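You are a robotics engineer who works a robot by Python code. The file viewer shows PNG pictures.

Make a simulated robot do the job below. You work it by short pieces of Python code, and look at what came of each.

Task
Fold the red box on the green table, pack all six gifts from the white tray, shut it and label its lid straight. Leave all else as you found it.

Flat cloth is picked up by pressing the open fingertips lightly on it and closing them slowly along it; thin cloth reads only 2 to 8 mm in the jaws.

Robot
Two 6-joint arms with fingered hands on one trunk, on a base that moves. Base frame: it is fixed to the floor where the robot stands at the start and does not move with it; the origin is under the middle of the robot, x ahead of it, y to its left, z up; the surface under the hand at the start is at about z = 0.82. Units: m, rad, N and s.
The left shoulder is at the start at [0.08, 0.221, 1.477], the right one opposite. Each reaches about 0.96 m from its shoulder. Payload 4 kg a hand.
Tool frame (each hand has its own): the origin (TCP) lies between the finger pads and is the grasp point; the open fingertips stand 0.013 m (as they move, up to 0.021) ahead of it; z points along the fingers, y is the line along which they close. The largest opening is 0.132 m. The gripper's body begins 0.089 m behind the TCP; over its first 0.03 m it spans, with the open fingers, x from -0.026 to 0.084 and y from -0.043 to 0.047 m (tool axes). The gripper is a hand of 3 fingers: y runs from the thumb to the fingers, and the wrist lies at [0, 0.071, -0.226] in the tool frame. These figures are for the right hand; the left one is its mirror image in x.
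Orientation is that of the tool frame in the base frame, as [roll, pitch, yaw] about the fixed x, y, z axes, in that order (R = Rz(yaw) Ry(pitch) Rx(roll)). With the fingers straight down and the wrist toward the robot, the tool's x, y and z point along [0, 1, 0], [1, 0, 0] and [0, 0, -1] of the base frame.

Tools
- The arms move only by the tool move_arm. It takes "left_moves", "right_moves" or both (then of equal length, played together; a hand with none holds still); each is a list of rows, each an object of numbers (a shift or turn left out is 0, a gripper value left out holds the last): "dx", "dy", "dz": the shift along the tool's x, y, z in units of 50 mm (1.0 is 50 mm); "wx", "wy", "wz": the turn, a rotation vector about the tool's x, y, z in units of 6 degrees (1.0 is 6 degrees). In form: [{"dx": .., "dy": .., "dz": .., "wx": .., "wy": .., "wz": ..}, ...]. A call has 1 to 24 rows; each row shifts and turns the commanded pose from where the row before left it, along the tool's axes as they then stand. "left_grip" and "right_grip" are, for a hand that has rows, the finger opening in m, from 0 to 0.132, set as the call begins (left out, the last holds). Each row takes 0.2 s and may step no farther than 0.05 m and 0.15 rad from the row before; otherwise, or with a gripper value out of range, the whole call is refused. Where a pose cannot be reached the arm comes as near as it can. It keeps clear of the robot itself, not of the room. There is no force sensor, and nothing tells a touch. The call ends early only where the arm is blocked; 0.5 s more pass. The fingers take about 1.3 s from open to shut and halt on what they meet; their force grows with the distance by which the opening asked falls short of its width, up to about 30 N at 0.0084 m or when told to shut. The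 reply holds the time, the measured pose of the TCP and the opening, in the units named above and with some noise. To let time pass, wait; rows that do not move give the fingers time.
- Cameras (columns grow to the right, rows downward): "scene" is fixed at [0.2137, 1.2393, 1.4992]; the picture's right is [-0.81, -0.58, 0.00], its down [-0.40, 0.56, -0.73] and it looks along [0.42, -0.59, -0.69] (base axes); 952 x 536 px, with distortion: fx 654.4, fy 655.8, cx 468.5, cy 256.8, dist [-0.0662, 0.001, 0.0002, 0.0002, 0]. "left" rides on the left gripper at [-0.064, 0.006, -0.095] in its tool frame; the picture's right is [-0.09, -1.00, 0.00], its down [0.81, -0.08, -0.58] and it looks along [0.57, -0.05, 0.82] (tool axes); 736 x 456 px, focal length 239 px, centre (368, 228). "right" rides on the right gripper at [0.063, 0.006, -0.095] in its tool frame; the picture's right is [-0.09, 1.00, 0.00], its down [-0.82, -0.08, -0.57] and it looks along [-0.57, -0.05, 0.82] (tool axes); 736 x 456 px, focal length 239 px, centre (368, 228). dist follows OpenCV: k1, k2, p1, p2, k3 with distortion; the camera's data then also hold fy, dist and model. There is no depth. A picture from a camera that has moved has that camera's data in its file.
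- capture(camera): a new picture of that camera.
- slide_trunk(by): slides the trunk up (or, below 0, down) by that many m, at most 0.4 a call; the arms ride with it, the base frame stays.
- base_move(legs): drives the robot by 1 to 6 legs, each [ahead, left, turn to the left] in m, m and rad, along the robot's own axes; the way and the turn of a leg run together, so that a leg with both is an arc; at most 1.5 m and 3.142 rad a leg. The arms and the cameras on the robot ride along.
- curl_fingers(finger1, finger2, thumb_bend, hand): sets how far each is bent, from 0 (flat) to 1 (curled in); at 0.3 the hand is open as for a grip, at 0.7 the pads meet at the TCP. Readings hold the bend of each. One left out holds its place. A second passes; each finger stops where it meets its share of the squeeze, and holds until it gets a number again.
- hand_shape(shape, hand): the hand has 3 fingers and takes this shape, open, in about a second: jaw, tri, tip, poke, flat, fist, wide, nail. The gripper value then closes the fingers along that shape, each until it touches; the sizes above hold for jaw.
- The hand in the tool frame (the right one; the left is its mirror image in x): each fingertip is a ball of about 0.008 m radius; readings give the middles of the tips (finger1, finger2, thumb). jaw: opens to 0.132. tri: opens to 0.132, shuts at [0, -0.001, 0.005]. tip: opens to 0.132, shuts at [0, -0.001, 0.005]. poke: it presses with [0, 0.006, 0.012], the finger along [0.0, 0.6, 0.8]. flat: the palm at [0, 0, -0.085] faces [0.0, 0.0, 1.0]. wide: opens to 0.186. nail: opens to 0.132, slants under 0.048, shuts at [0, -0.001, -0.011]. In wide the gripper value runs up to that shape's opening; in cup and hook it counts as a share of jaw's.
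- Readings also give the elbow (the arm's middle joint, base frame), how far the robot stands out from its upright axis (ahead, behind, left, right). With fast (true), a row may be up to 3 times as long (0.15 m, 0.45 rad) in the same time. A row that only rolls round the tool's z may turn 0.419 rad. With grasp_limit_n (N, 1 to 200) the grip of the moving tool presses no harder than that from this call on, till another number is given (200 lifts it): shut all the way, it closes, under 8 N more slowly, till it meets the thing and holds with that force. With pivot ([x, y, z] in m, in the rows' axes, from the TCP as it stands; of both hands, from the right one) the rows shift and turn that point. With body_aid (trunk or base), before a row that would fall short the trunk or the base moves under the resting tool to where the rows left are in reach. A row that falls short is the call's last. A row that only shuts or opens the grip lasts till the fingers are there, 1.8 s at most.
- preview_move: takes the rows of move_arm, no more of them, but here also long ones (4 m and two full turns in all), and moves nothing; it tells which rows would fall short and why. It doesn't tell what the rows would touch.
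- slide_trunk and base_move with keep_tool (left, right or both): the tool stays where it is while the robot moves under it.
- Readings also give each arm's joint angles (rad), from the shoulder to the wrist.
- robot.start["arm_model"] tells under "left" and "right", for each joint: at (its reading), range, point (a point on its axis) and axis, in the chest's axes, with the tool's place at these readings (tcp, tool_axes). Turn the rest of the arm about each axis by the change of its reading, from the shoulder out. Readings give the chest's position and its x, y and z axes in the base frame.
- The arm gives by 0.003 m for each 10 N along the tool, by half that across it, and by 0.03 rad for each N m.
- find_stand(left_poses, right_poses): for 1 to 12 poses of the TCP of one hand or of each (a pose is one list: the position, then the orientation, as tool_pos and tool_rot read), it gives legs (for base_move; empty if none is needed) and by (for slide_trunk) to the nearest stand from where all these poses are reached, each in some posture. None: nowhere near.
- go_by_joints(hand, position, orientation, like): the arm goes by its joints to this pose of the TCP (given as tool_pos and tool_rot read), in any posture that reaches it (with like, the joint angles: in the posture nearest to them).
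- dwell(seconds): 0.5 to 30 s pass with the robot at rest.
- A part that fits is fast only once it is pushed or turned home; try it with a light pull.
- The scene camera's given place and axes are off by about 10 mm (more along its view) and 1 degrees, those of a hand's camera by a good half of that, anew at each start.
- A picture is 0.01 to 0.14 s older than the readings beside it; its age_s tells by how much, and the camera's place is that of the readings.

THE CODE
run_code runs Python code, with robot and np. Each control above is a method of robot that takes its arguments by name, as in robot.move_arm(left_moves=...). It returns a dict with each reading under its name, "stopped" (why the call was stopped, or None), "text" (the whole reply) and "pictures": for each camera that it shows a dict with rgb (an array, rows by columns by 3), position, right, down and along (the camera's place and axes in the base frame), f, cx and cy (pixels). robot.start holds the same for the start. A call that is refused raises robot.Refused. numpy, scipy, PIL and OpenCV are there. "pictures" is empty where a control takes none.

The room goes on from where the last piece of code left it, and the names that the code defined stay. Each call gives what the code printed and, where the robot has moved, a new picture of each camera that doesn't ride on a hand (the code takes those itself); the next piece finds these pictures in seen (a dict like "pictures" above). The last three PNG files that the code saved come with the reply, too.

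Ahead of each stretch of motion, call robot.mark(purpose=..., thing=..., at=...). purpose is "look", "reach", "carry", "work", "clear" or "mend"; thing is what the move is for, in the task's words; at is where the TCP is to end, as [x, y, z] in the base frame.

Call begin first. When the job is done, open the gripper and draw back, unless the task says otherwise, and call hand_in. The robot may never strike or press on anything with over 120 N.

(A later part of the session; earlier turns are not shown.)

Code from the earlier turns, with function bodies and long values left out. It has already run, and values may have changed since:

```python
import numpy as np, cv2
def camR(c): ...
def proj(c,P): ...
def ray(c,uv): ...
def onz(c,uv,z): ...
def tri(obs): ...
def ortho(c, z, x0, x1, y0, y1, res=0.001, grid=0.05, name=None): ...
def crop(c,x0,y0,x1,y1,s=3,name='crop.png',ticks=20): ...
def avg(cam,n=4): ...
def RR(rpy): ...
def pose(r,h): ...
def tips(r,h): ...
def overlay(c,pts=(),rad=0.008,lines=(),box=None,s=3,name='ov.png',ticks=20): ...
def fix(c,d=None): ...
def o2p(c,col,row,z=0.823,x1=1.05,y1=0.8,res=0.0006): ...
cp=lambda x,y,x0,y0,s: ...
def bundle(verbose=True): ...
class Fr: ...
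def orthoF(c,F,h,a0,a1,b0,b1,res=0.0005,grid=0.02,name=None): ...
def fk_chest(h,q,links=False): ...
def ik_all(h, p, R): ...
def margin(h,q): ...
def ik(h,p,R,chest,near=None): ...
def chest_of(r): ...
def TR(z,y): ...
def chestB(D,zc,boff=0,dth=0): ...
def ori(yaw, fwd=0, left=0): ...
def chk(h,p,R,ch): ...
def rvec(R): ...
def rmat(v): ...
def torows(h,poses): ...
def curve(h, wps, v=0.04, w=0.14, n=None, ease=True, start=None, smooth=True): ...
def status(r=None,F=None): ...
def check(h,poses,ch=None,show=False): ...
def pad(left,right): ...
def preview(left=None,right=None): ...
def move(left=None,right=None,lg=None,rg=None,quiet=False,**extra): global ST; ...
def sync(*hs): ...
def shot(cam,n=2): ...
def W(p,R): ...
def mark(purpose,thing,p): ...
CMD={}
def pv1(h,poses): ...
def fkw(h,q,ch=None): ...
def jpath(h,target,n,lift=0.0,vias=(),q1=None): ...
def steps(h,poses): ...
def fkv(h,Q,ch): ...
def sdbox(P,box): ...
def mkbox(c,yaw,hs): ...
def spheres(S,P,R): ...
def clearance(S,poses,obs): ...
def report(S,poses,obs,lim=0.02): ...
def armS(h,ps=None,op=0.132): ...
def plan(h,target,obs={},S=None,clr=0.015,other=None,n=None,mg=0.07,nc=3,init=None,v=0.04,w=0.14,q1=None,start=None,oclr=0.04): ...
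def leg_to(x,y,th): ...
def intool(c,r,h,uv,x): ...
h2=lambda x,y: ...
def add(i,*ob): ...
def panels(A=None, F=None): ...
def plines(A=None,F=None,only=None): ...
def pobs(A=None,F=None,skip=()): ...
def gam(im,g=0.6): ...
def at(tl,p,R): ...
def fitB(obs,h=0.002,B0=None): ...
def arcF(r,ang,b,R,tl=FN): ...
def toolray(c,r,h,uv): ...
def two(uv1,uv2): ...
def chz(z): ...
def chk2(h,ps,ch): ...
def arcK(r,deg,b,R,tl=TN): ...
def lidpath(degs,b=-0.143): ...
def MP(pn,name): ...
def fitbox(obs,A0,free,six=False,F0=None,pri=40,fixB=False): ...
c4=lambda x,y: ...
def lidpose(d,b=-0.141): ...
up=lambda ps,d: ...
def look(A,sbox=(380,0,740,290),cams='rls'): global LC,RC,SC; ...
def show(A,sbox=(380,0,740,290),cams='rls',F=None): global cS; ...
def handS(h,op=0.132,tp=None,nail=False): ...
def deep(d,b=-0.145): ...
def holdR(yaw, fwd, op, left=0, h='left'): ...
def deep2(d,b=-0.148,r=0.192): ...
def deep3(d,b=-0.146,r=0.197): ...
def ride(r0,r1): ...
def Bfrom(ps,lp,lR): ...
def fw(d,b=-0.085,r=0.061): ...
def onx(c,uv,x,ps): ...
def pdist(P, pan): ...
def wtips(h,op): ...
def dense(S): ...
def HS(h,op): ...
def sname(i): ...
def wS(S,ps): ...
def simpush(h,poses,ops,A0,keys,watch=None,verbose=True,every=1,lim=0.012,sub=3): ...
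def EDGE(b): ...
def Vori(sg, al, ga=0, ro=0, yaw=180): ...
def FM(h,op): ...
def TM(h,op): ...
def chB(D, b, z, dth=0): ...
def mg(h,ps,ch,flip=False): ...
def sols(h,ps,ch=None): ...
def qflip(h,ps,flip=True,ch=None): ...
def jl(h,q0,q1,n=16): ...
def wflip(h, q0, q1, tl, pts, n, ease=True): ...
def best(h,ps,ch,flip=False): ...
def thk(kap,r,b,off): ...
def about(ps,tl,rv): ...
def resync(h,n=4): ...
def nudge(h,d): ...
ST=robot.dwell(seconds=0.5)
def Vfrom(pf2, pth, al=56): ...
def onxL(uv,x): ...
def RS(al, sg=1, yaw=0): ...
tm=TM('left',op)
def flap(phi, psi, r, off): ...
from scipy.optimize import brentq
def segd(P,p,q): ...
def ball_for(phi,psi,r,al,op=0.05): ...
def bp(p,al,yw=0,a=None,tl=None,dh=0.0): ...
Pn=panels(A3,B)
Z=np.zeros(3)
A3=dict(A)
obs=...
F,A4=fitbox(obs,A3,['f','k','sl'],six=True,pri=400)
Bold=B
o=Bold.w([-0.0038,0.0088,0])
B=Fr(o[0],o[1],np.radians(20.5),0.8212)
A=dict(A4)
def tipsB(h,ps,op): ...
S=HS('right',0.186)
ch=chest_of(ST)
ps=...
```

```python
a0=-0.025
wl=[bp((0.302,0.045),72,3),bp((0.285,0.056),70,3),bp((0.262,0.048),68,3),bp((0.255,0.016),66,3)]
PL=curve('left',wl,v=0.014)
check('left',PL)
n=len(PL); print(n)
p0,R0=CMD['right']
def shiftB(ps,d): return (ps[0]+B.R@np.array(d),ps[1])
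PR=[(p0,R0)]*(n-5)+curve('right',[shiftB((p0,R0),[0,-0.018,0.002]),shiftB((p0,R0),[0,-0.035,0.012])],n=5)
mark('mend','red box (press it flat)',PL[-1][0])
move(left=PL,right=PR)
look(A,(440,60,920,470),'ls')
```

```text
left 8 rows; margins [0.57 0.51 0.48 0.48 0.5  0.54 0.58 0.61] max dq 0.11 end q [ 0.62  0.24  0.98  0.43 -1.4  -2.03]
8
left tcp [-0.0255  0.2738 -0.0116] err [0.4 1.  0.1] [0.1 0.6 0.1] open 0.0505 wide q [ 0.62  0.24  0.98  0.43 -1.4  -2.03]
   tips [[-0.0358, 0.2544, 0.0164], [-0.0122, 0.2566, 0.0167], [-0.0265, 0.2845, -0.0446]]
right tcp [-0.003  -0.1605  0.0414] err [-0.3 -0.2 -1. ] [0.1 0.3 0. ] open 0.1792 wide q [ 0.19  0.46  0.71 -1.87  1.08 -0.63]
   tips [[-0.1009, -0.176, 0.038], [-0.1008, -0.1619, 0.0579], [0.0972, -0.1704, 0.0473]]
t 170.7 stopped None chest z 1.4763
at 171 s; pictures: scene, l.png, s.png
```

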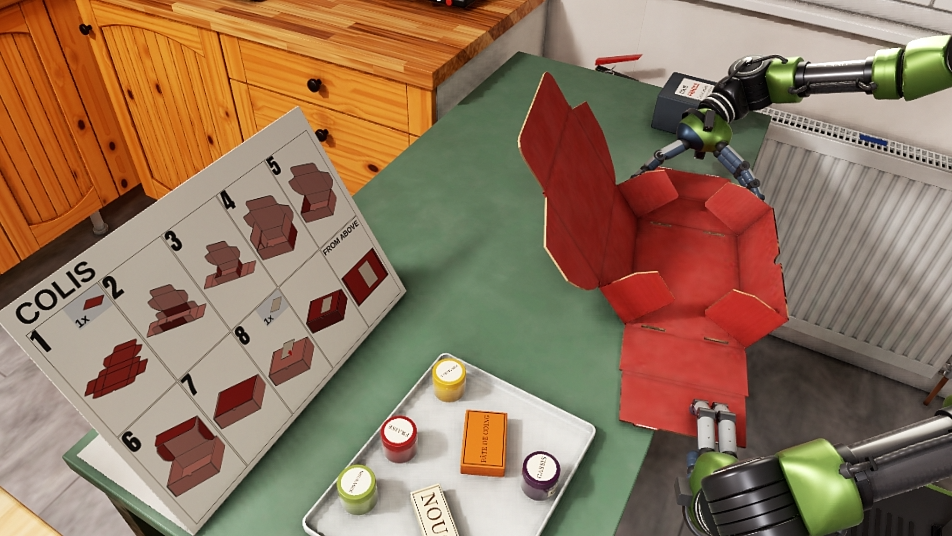

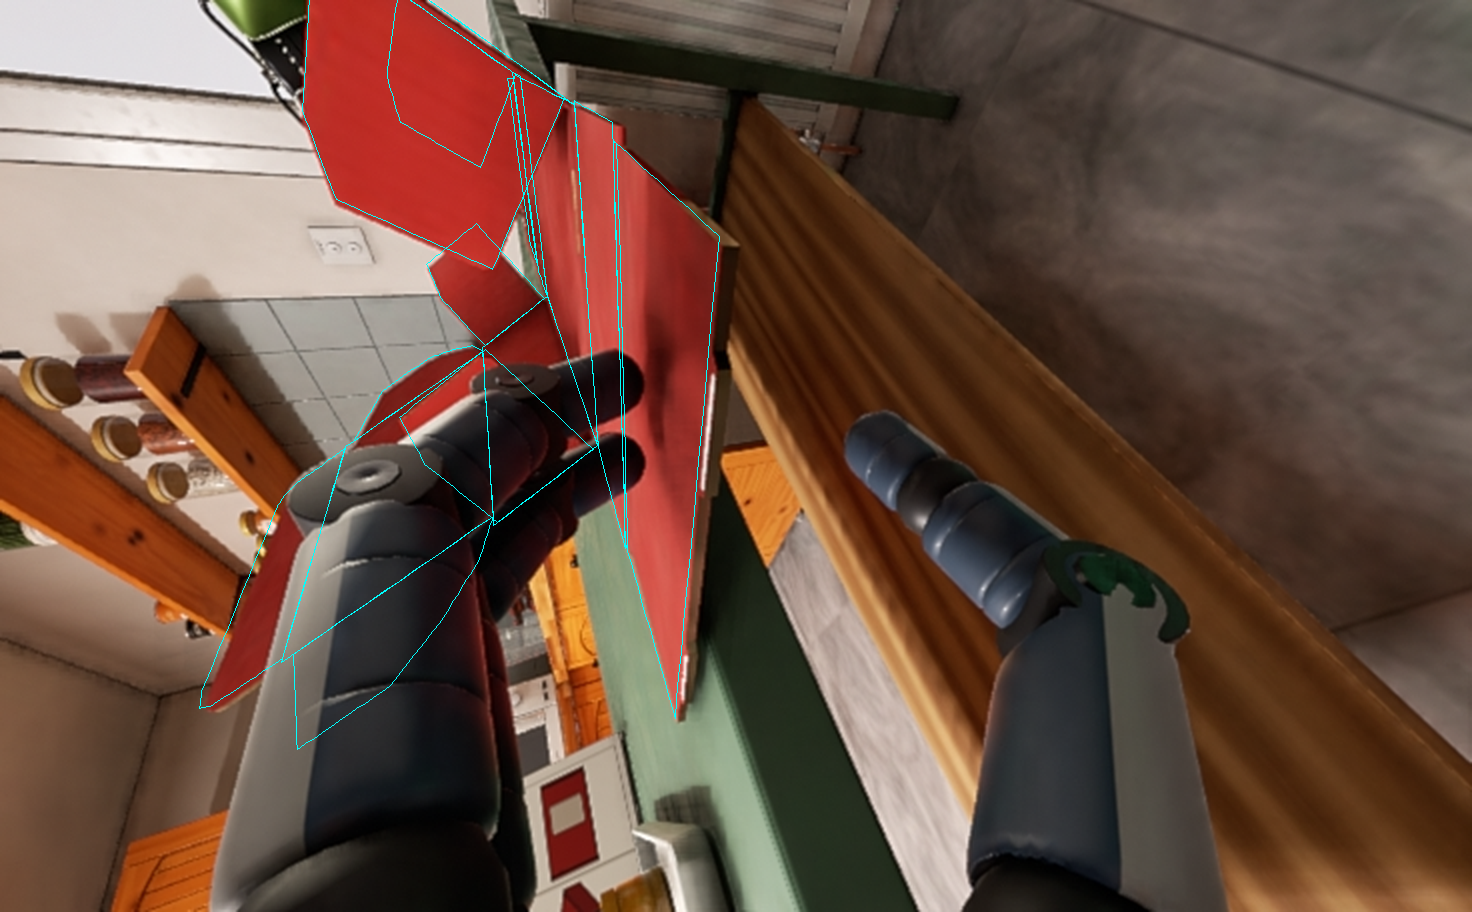

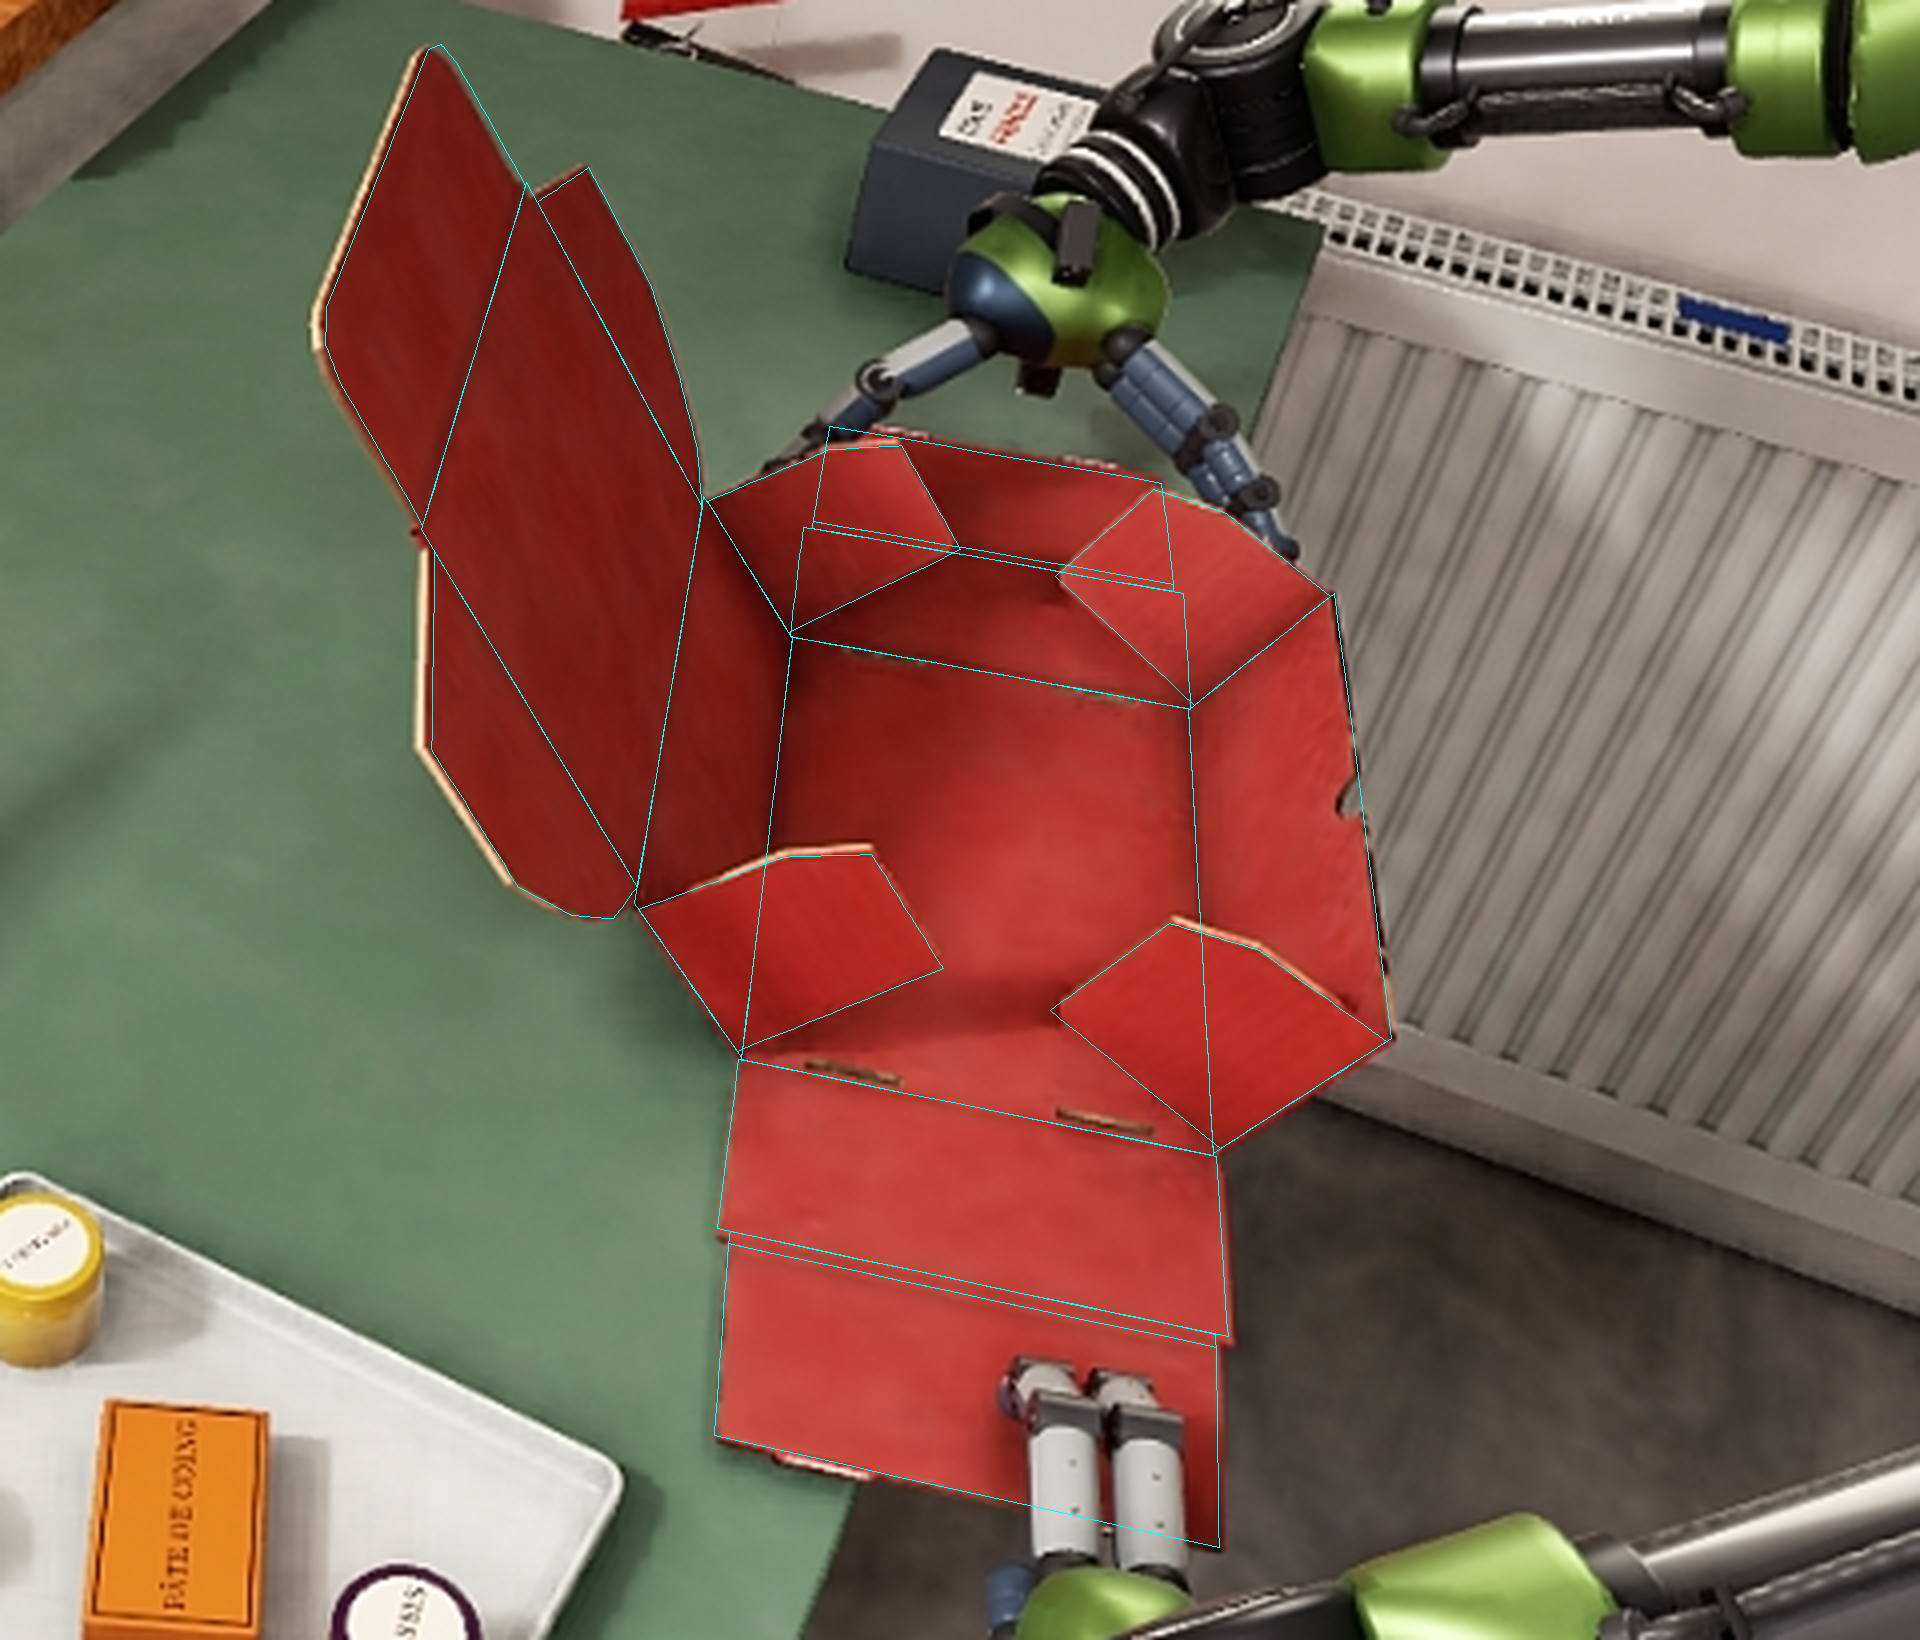

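```python
def pressR(h,R,op,p,depth,roll=0.0):
    # pose with the lowest finger and the thumb level; p=(a,b) of their middle
    T=wtips(h,op); best_=None
    def dz(x):
        RR=rmat(np.array([0,x,0]))@R if abs(R[0,1])>0.7 else rmat(np.array([x,0,0]))@R
        z=(T@RR.T)[:,2]; return min(z[0],z[1])-z[2],RR
    x=brentq(lambda x:dz(x)[0]-roll,-0.4,0.4); RR=dz(x)[1]
    P=T@RR.T; i=int(P[1,2]<P[0,2]); mid=(T[i]+T[2])/2 if abs(P[0,2]-P[1,2])>0.002 else ((T[0]+T[1])/2+T[2])/2
    return at(mid,[p[0],p[1],0.0103-depth],RR)
hold=pressR('right',Vori(1,30),0.05,(0.010,-0.02),0.007,0.001)
print(tipsB('right',hold,0.05))
wr=[at(Z,[0.0,-0.168,0.085],Vori(1,51)),at(Z,[0.005,-0.135,0.118],Vori(1,43)),at(Z,[0.008,-0.06,0.095],Vori(1,35)),up(hold,0.035),hold]
PR=curve('right',wr,v=0.03)
check('right',PR)
ops=[max(0.05,0.179-0.02*max(0,i-0.5)) for i in range(len(PR))]
r=simpush('right',PR,ops,A,[],every=1,lim=0.02)
```

```text
[[-0.0232 -0.0249  0.0038]
 [-0.0218 -0.0042  0.0157]
 [ 0.0432 -0.0151  0.0028]]
right 11 rows; margins [0.8  0.81 0.69 0.57 0.5  0.42 0.34 0.27 0.21 0.23 0.25] max dq 0.21 end q [-0.26  0.36  1.02 -2.61  0.79 -0.  ]
0 {} {} []
1 {} {} []
2 {} {} ['efr:f1@0 18', 'ekr:th@0 19']
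3 {} {} ['efr:f1@0 10', 'ekr:th@0 16']
4 {} {} []
5 {} {} []
6 {} {} []
7 {} {} []
8 {} {} []
9 {} {} ['base:th@0 7', 'ekr:cam 9', 'table:th@0 9']
10 {} {} ['base:th@0 -7', 'back:th@33 19', 'ekr:cam 2', 'table:th@0 -4']
at 171 s; pictures: none, as the robot has not moved
```

```python
hold=pressR('right',Vori(1,31),0.05,(0.004,-0.012),0.0065,0.001)
wr=[at(Z,[0.0,-0.172,0.088],Vori(1,51)),at(Z,[0.003,-0.138,0.123],Vori(1,43)),at(Z,[0.004,-0.06,0.098],Vori(1,35)),up(hold,0.035),hold]
PR=curve('right',wr,v=0.026)
check('right',PR)
ops=[max(0.05,0.179-0.02*max(0,i-0.5)) for i in range(len(PR))]
r=simpush('right',PR[-2:],ops[-2:],A,[],every=1,lim=0.02)
mark('reach','base of the red box (hold it down)',PR[-1][0])
move(right=PR,rg=0.05)
look(A,(440,60,920,470),'s')
```

```text
right 13 rows; margins [0.77 0.85 0.74 0.64 0.55 0.48 0.42 0.35 0.29 0.25 0.21 0.24 0.26] max dq 0.18 end q [-0.27  0.34  1.04 -2.6   0.79  0.01]
0 {} {} ['base:th@0 6', 'ekr:cam 15', 'table:th@0 8']
1 {} {} ['base:th@0 -6', 'ekr:cam 9', 'table:th@0 -4']
left tcp [-0.0269  0.2738 -0.0119] err [-1.   1.  -0.2] [-0.   0.5  0.3] open 0.0505 wide q [ 0.62  0.24  0.97  0.43 -1.4  -2.03]
   tips [[-0.0372, 0.2544, 0.0161], [-0.0136, 0.2567, 0.0164], [-0.0279, 0.2844, -0.0449]]
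right tcp [ 0.0053 -0.0081  0.0189] err [1.  1.1 8.1] [ 0.2 -1.  -0.3] open 0.049 wide q [-0.27  0.33  1.07 -2.6   0.79  0.01]
   tips [[-0.0285, -0.0159, 0.0113], [-0.0261, 0.005, 0.0243], [0.0363, -0.0062, 0.0137]]
t 173.9 stopped None chest z 1.4765
at 174 s; pictures: scene, s.png
```

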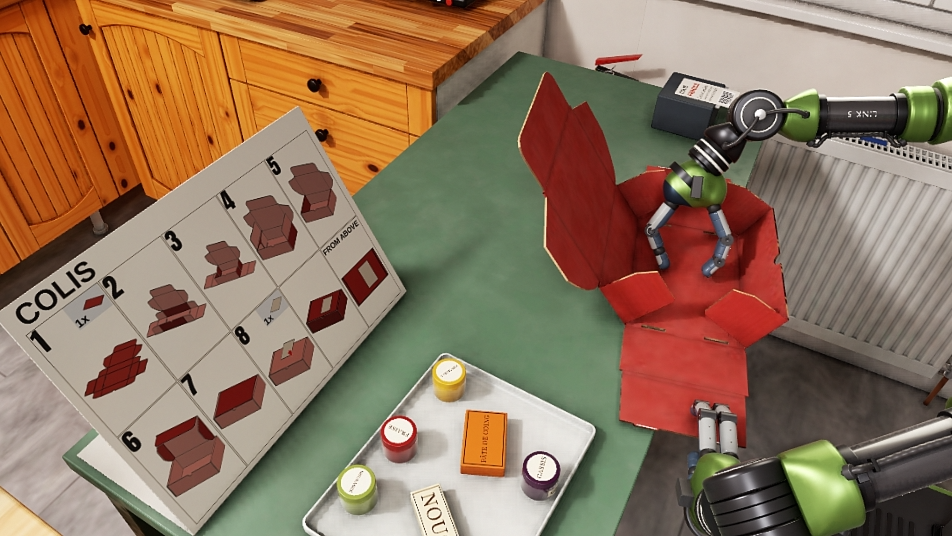

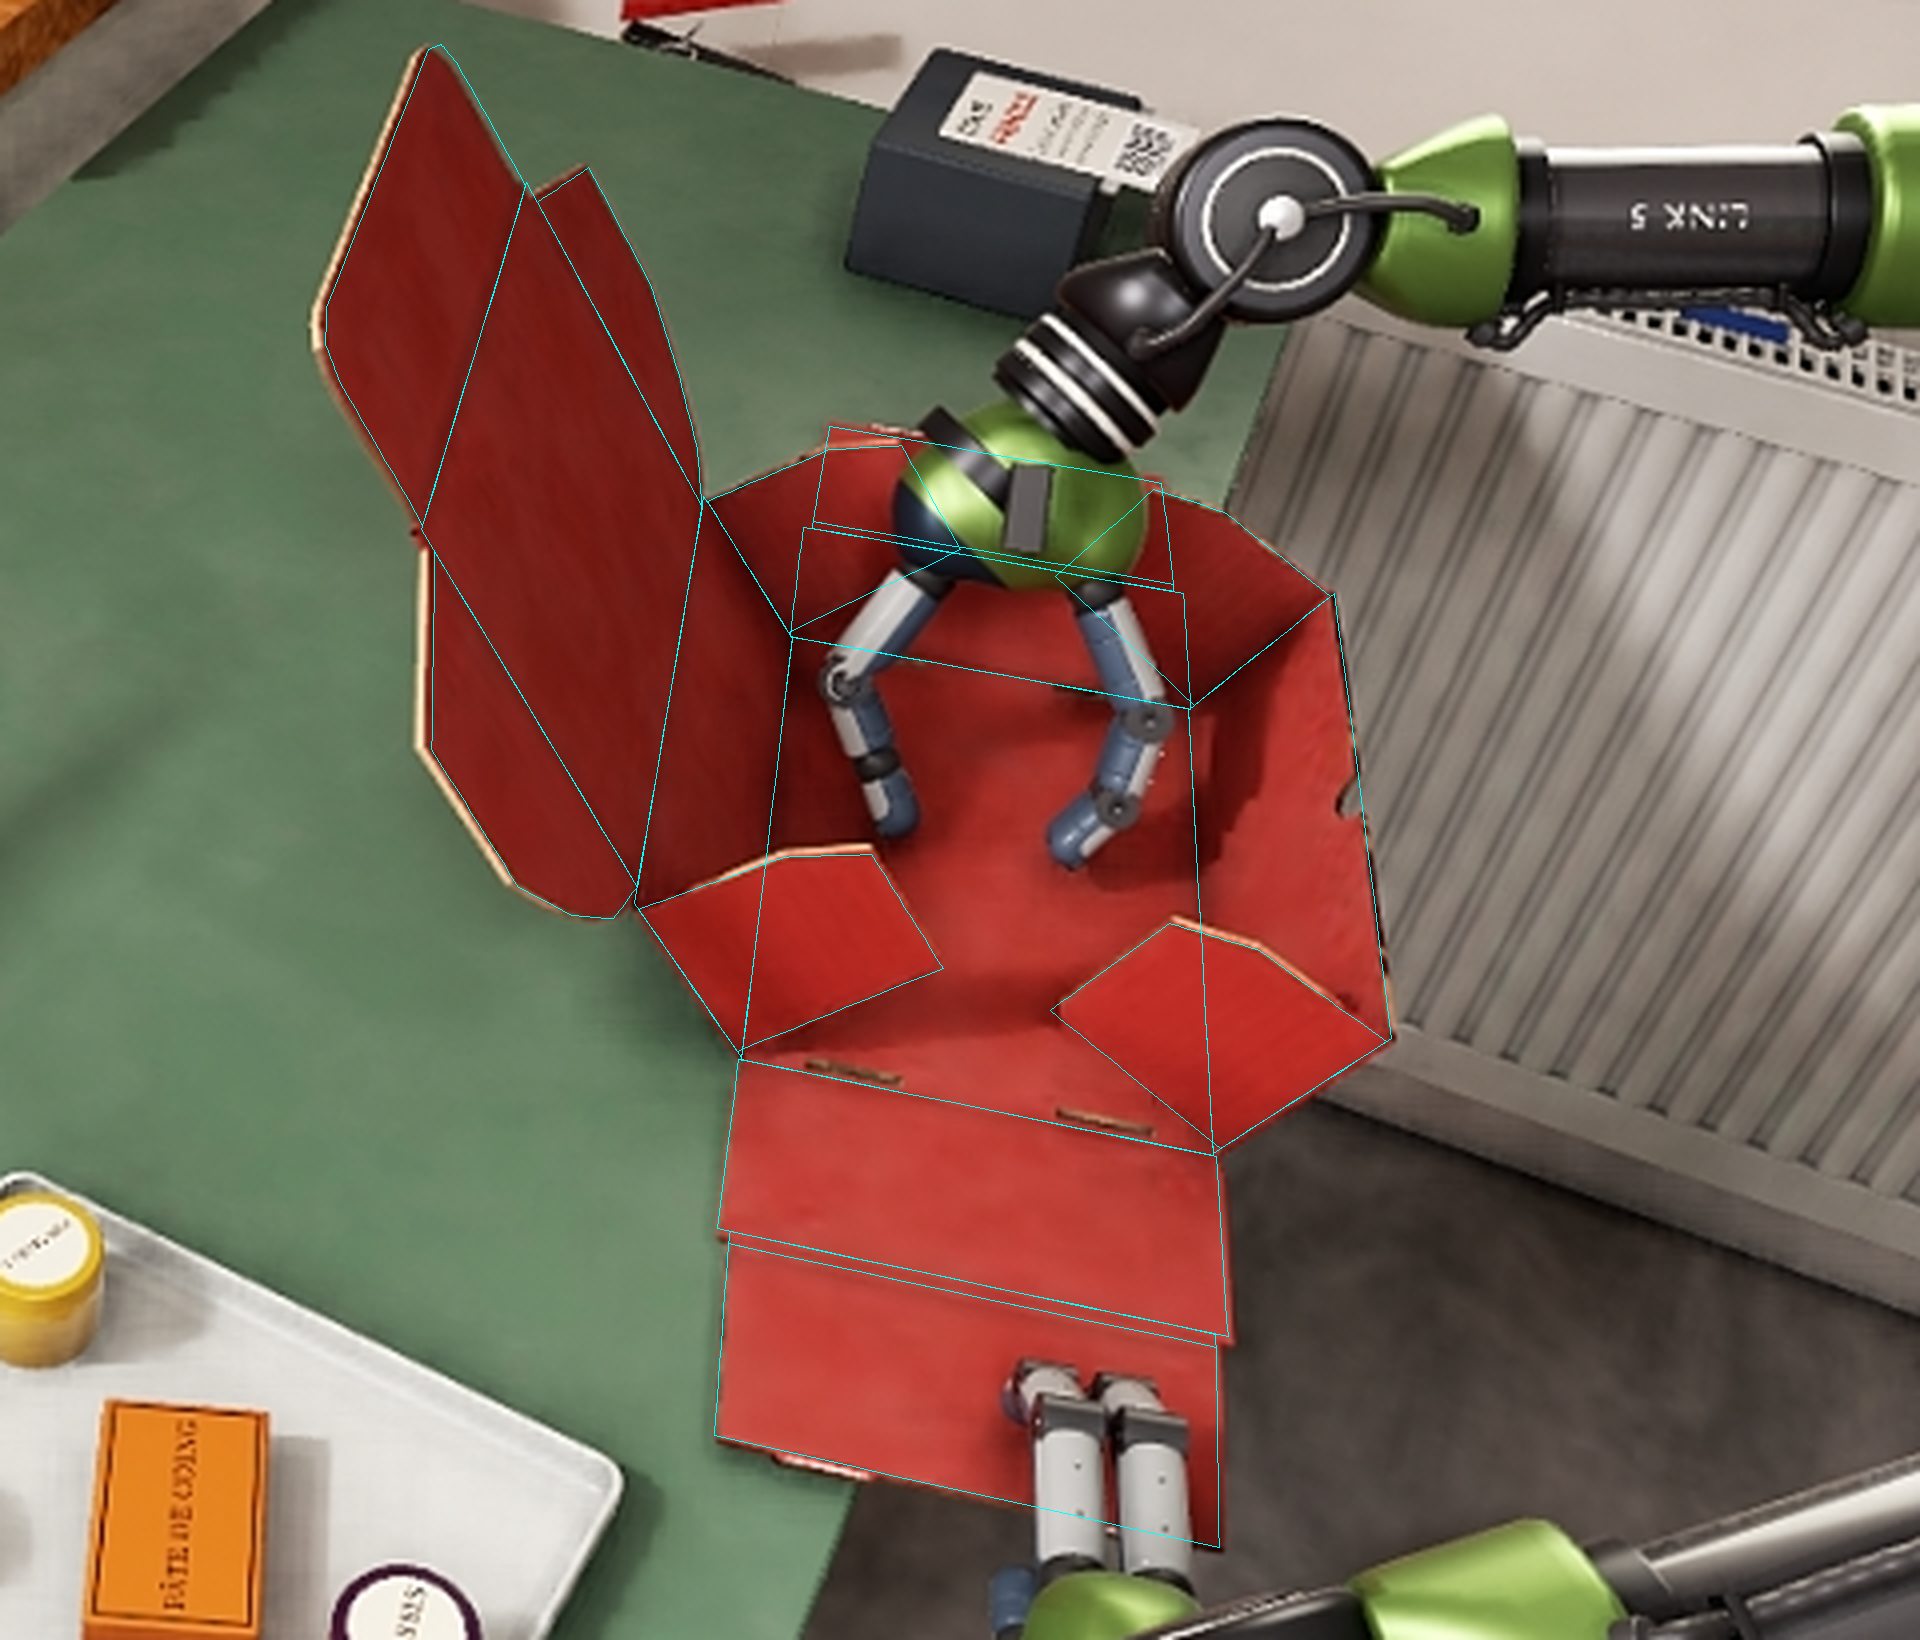

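```python
def tp(phi,psi,r,al,yw=0,a=None,off=0.0095):
    return bp(flap(phi,psi,r,off),al,yw,a=a,tl=tm)
wl=[bp((0.268,-0.022),68,3,tl=tm),tp(6,2,0.052,67,2),tp(30,8,0.052,60,0),tp(55,14,0.052,52,0),tp(80,20,0.052,44,0),tp(98,24,0.052,37,0),tp(108,27,0.052,33,0)]
PL=curve('left',wl,v=0.02)
check('left',PL)
print(np.round(tipsB('left',PL[-1],0.05),3))
mark('work','left side wall of the red box',PL[-1][0])
move(left=PL)
A.update({'sl':108,'tl':13,'il':13,'efl':115,'ekl':115})
look(A,(440,60,920,470),'rls')
```

```text
left 18 rows; margins [0.59 0.54 0.47 0.41 0.36 0.31 0.26 0.22 0.18 0.15 0.12 0.1  0.08 0.07 0.05 0.05 0.04 0.04] max dq 0.10 end q [-0.19  0.21  1.71 -0.12 -1.96 -1.21]
[[-0.037  0.011  0.16 ]
 [-0.013  0.011  0.16 ]
 [-0.025  0.067  0.125]]
left tcp [-0.0262  0.0432  0.1462] err [-1.2  2.3 -0.4] [0.1 0.3 0.2] open 0.0502 wide q [-0.18  0.2   1.71 -0.12 -1.96 -1.2 ]
   tips [[-0.0376, 0.0122, 0.1594], [-0.0139, 0.0129, 0.1602], [-0.0269, 0.0705, 0.1232]]
right tcp [ 0.0038 -0.0094  0.02  ] err [-0.6 -0.2  9.2] [ 0.6 -1.4 -0.3] open 0.05 wide q [-0.27  0.32  1.09 -2.59  0.79  0.01]
   tips [[-0.03, -0.0172, 0.0121], [-0.0277, 0.0036, 0.0252], [0.0375, -0.0075, 0.0135]]
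t 178.1 stopped None chest z 1.4767
at 178 s; pictures: scene, r.png, l.png, s.png
```

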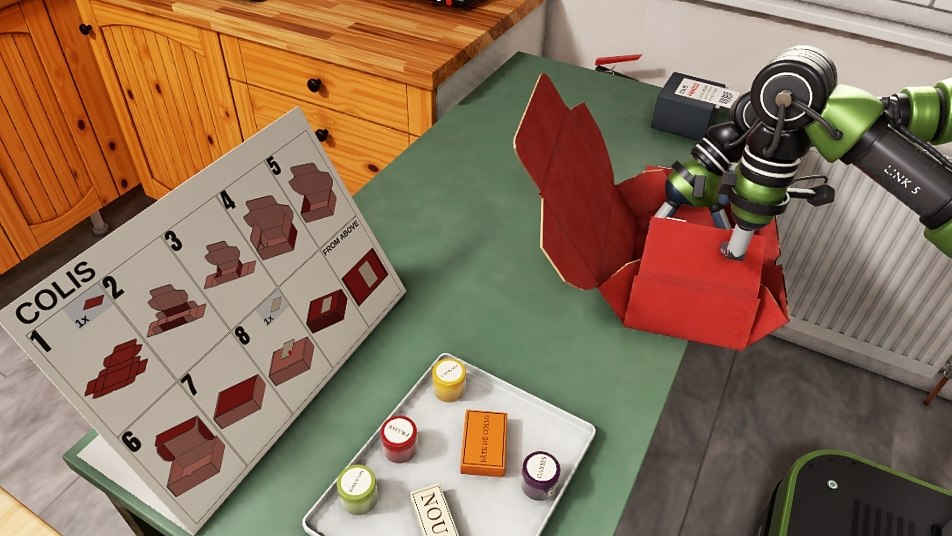

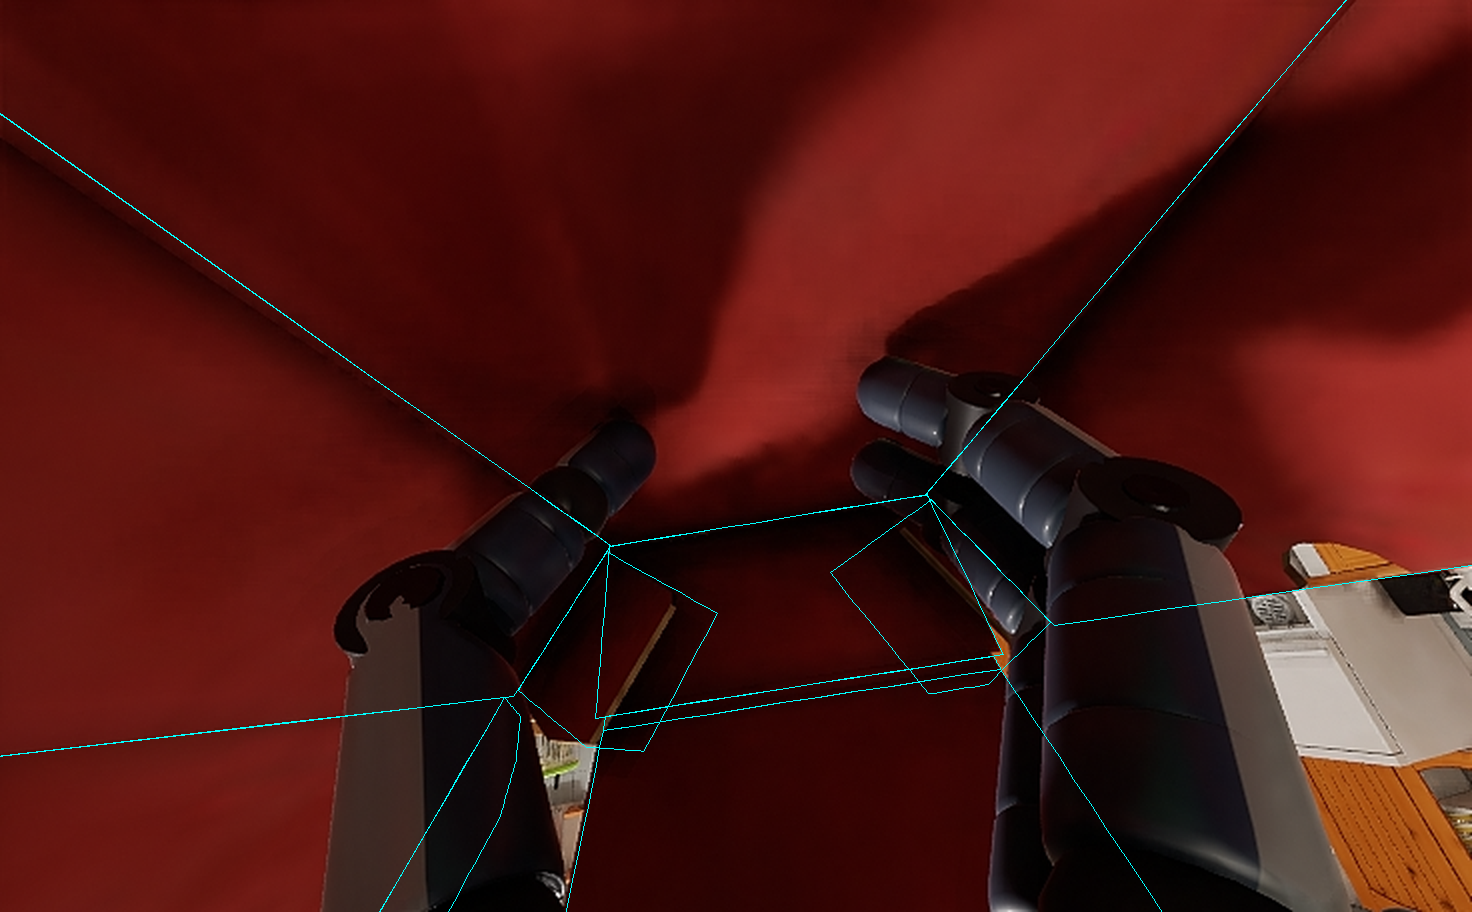

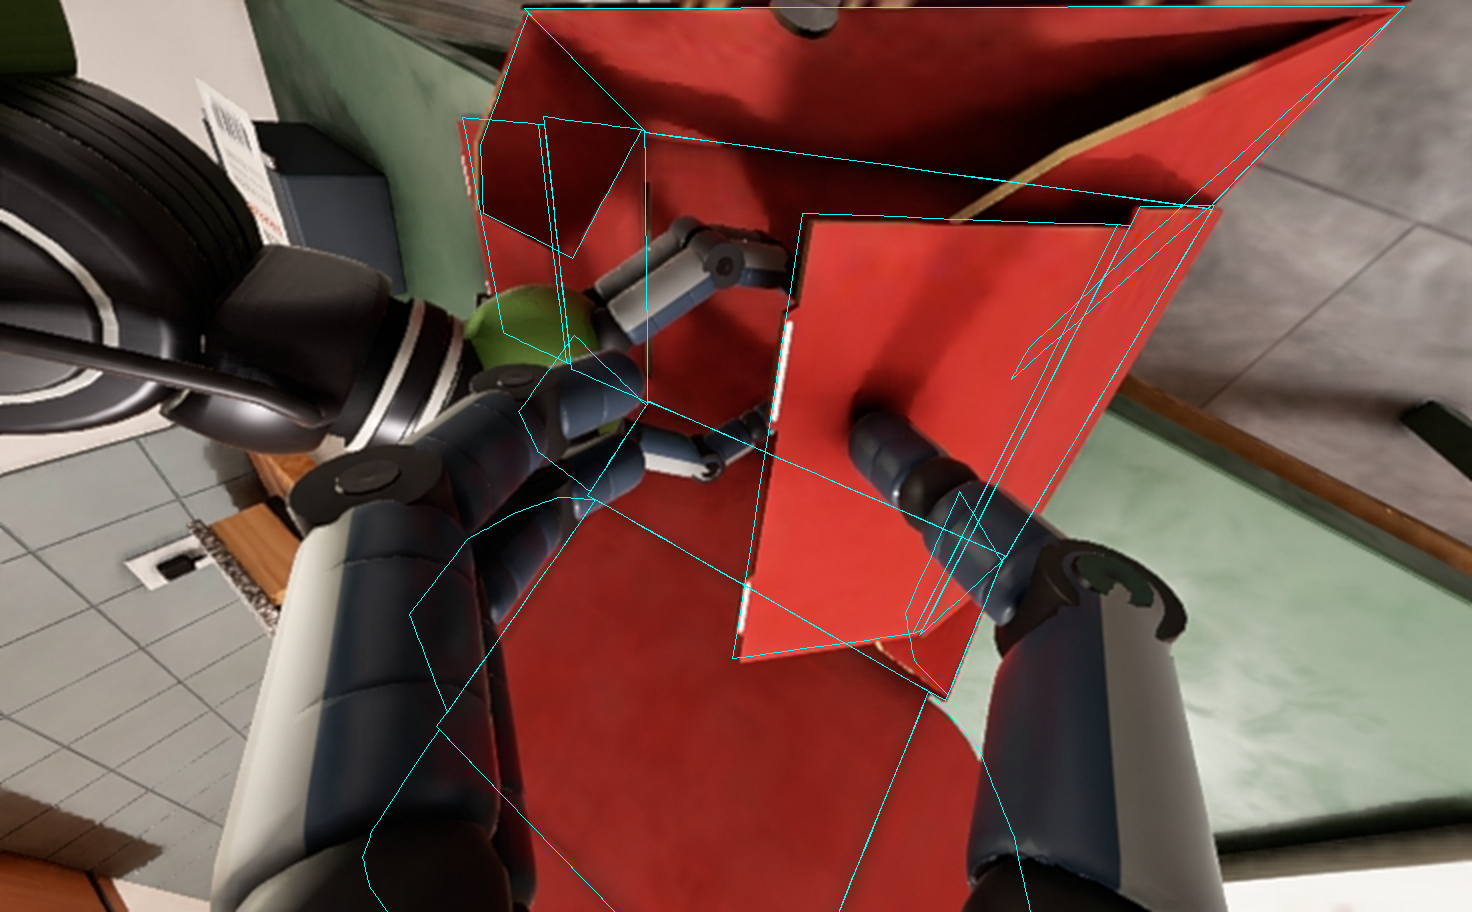

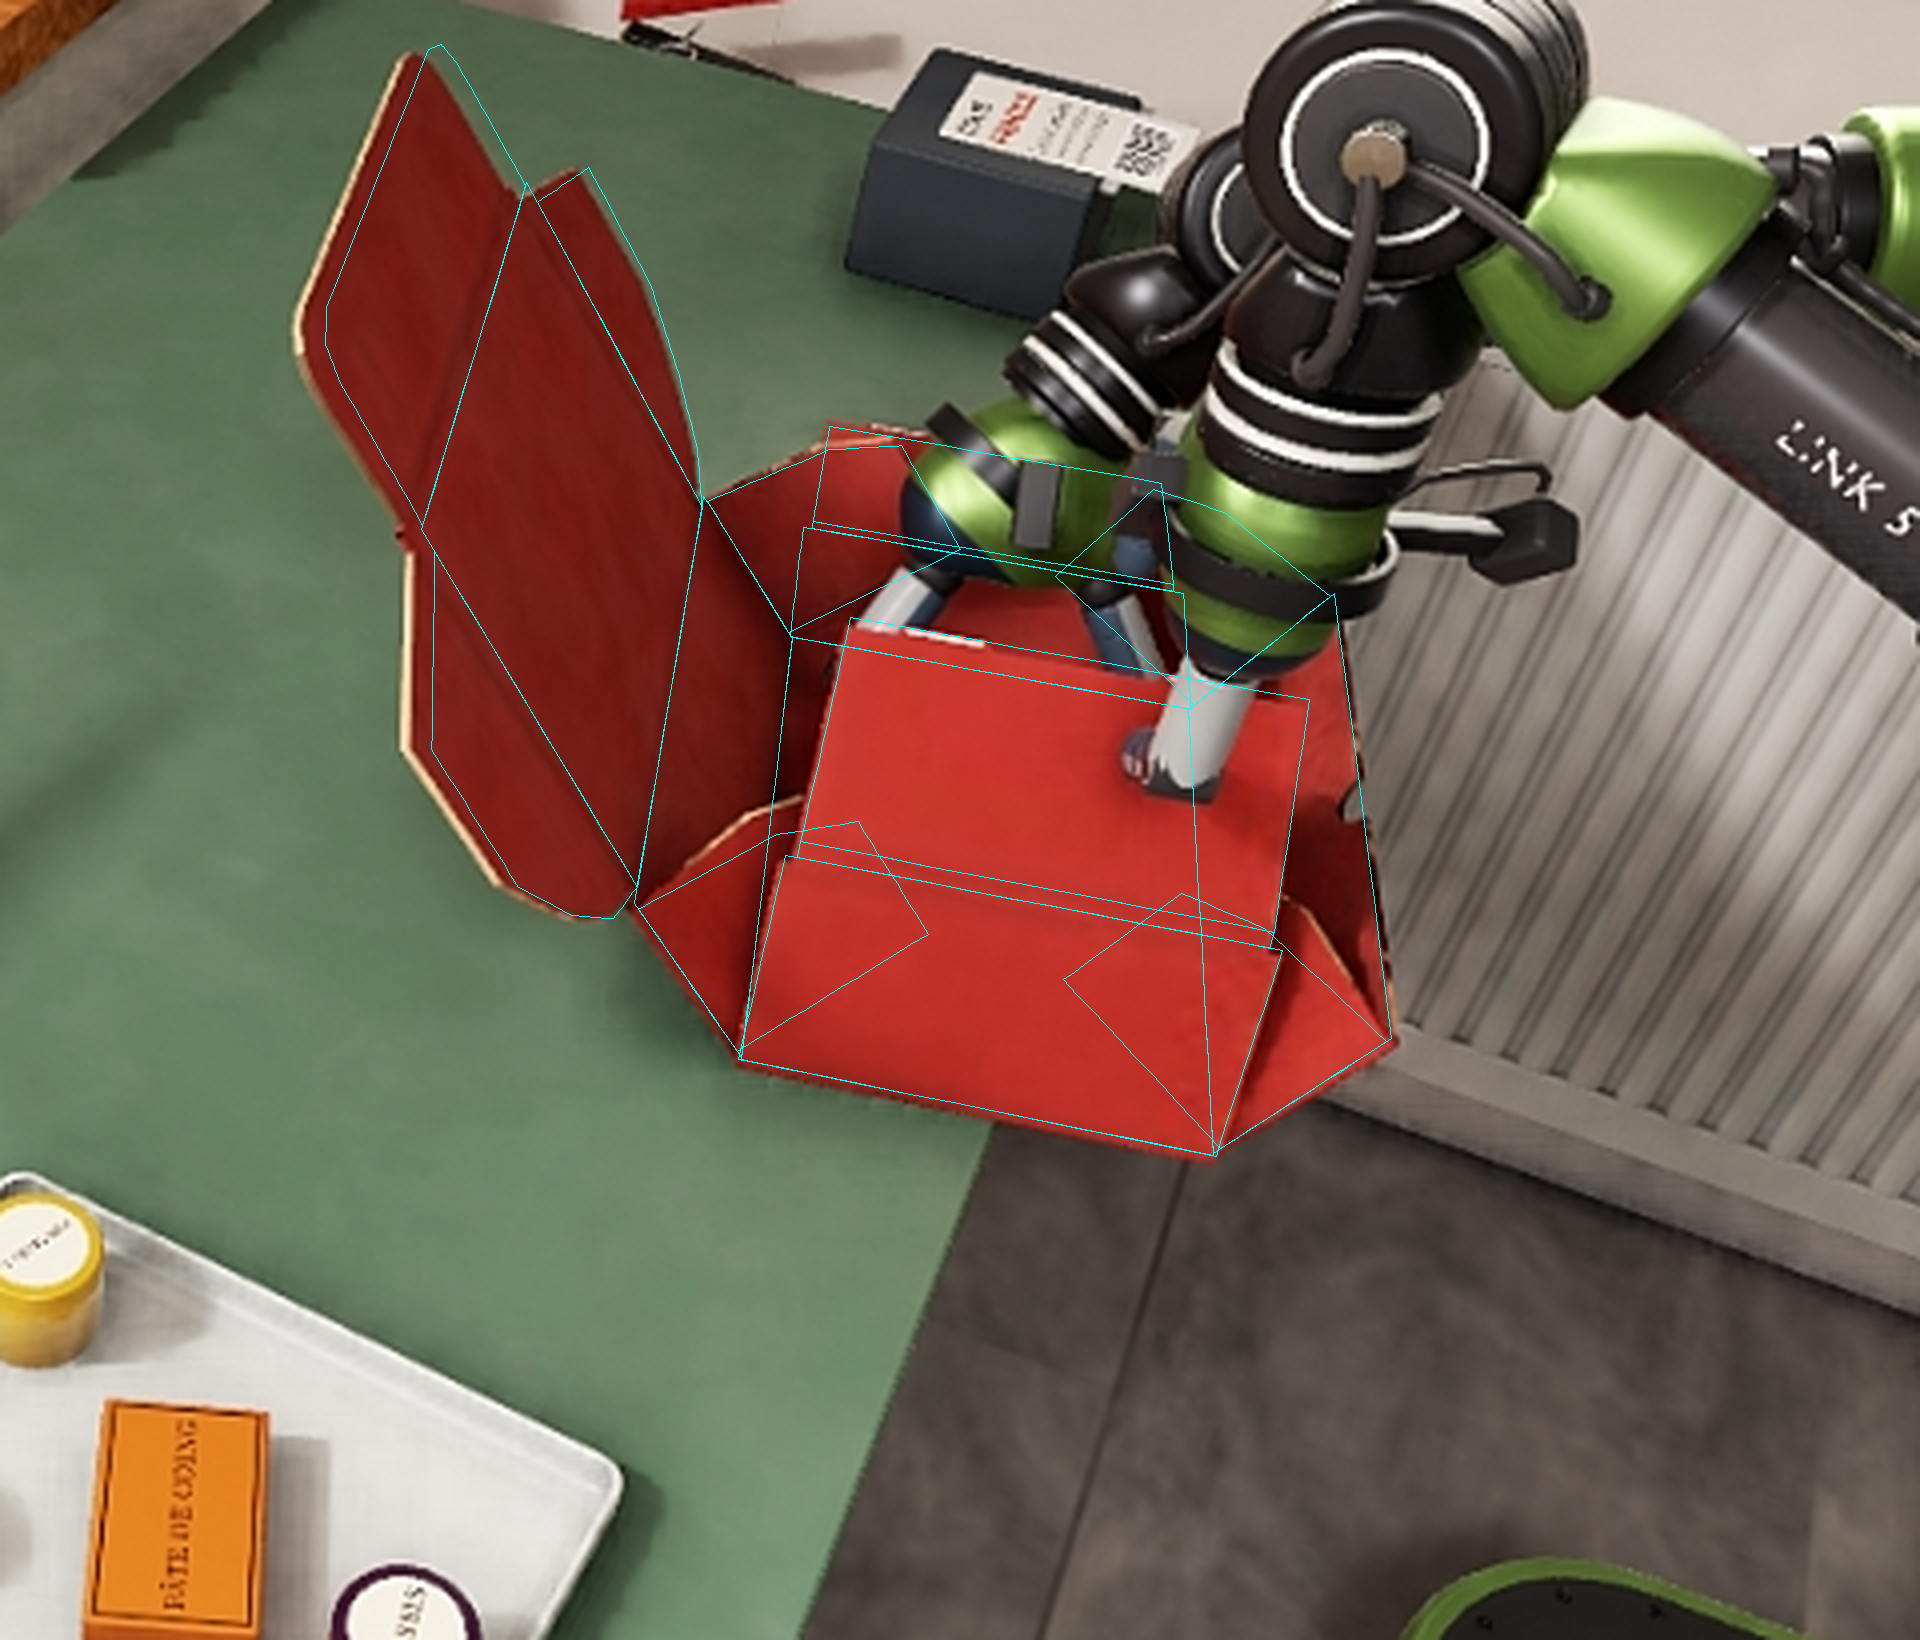

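```python
A.update({'sl':62,'tl':10,'il':10,'efl':100,'ekl':100,'k':51,'f':62})
tmw=TM('right',0.186)
def VT(p,ga,ro=0,al=56):
    R=rmat(np.array([0,0,np.radians(ga)]))@rmat(np.array([0,np.radians(ro),0]))@Vori(1,al)
    return at(tmw,p,R)
E=[VT([0.137,-0.15,0.036],8),VT([0.135,-0.110,0.031],12,0),VT([0.11,-0.108,0.034],12,0),VT([0.088,-0.108,0.038],10,-2),VT([0.085,-0.109,0.040],4,-4),VT([0.087,-0.110,0.040],0,-4),VT([0.101,-0.110,0.040],0,-1)]
for e in E: print(tipsB('right',e,0.186).tolist())
PE=curve('right',E[1:],v=0.008,start=E[0])
print(len(PE))
r=simpush('right',PE,[0.186]*len(PE),A,['k','f'],every=1,lim=0.008)
```

```text
[[-0.0622, -0.1839, 0.0255], [-0.0641, -0.1706, 0.0454], [0.137, -0.15, 0.036]]
[[-0.0614, -0.1578, 0.0205], [-0.0642, -0.1446, 0.0404], [0.135, -0.11, 0.031]]
[[-0.0864, -0.1558, 0.0235], [-0.0892, -0.1426, 0.0434], [0.11, -0.108, 0.034]]
[[-0.1094, -0.1488, 0.0204], [-0.1124, -0.1357, 0.0403], [0.088, -0.108, 0.038]]
[[-0.1149, -0.1289, 0.0154], [-0.1172, -0.1156, 0.0353], [0.085, -0.109, 0.04]]
[[-0.1138, -0.1159, 0.0154], [-0.1152, -0.1025, 0.0353], [0.087, -0.11, 0.04]]
[[-0.1008, -0.1159, 0.026], [-0.1011, -0.1025, 0.0459], [0.101, -0.11, 0.04]]
16
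0 {'k': 51, 'f': 62} {} []
1 {'k': 51, 'f': 62} {} []
2 {'k': 51, 'f': 62} {} ['ir:cam 7']
3 {'k': 51, 'f': 62} {} ['efr:f2@0 4', 'ir:cam 6']
4 {'k': 51, 'f': 62} {} ['back:th@26 4', 'efr:f2@0 1', 'ekr:th@30 4', 'ir:cam 5', 'table:cam 7']
5 {'k': 54, 'f': 62} {'k': ('th@26', [58, -126, -8])} ['efr:f2@0 2', 'ekr:th@30 0', 'ir:cam 6']
6 {'k': 62, 'f': 62} {'k': ('th@26', [54, -126, -8])} ['efr:f2@0 3', 'ekr:th@30 1', 'ir:cam 7']
7 {'k': 70, 'f': 62} {'k': ('th@26', [50, -126, -9])} ['efr:f2@0 5', 'ekr:th@30 1']
8 {'k': 80, 'f': 62} {'k': ('th@26', [47, -126, -9])} ['efr:f2@0 6', 'ekr:th@30 1']
9 {'k': 89, 'f': 62} {'k': ('th@22', [44, -123, -9])} ['efr:f2@0 6', 'ekr:th@30 1']
10 {'k': 100, 'f': 62} {'k': ('th@22', [44, -123, -10])} ['front:f2@0 8', 'efr:f2@0 6', 'ekr:th@30 2']
11 {'k': 106, 'f': 62} {'k': ('th@22', [45, -124, -9])} ['front:f2@7 2', 'efr:f2@11 2', 'ekr:th@26 2', 'ir:cam 8']
12 {'k': 107, 'f': 73} {'k': ('th@22', [46, -123, -10]), 'f': ('f2@30', [52, 128, -7])} ['efr:f2@33 -0', 'ekr:th@30 1', 'ir:cam 7']
13 {'k': 107, 'f': 87} {'f': ('f2@45', [56, 127, -8])} ['back:th@30 3', 'efr:f2@49 -0', 'ekr:th@37 4', 'ir:cam 8']
14 {'k': 107, 'f': 94} {'f': ('f2@45', [60, 128, -7])} ['efr:f2@49 -0']
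15 {'k': 107, 'f': 96} {'f': ('f2@41', [61, 127, -8])} ['efr:f2@45 -0']
at 178 s; pictures: none, as the robot has not moved
```

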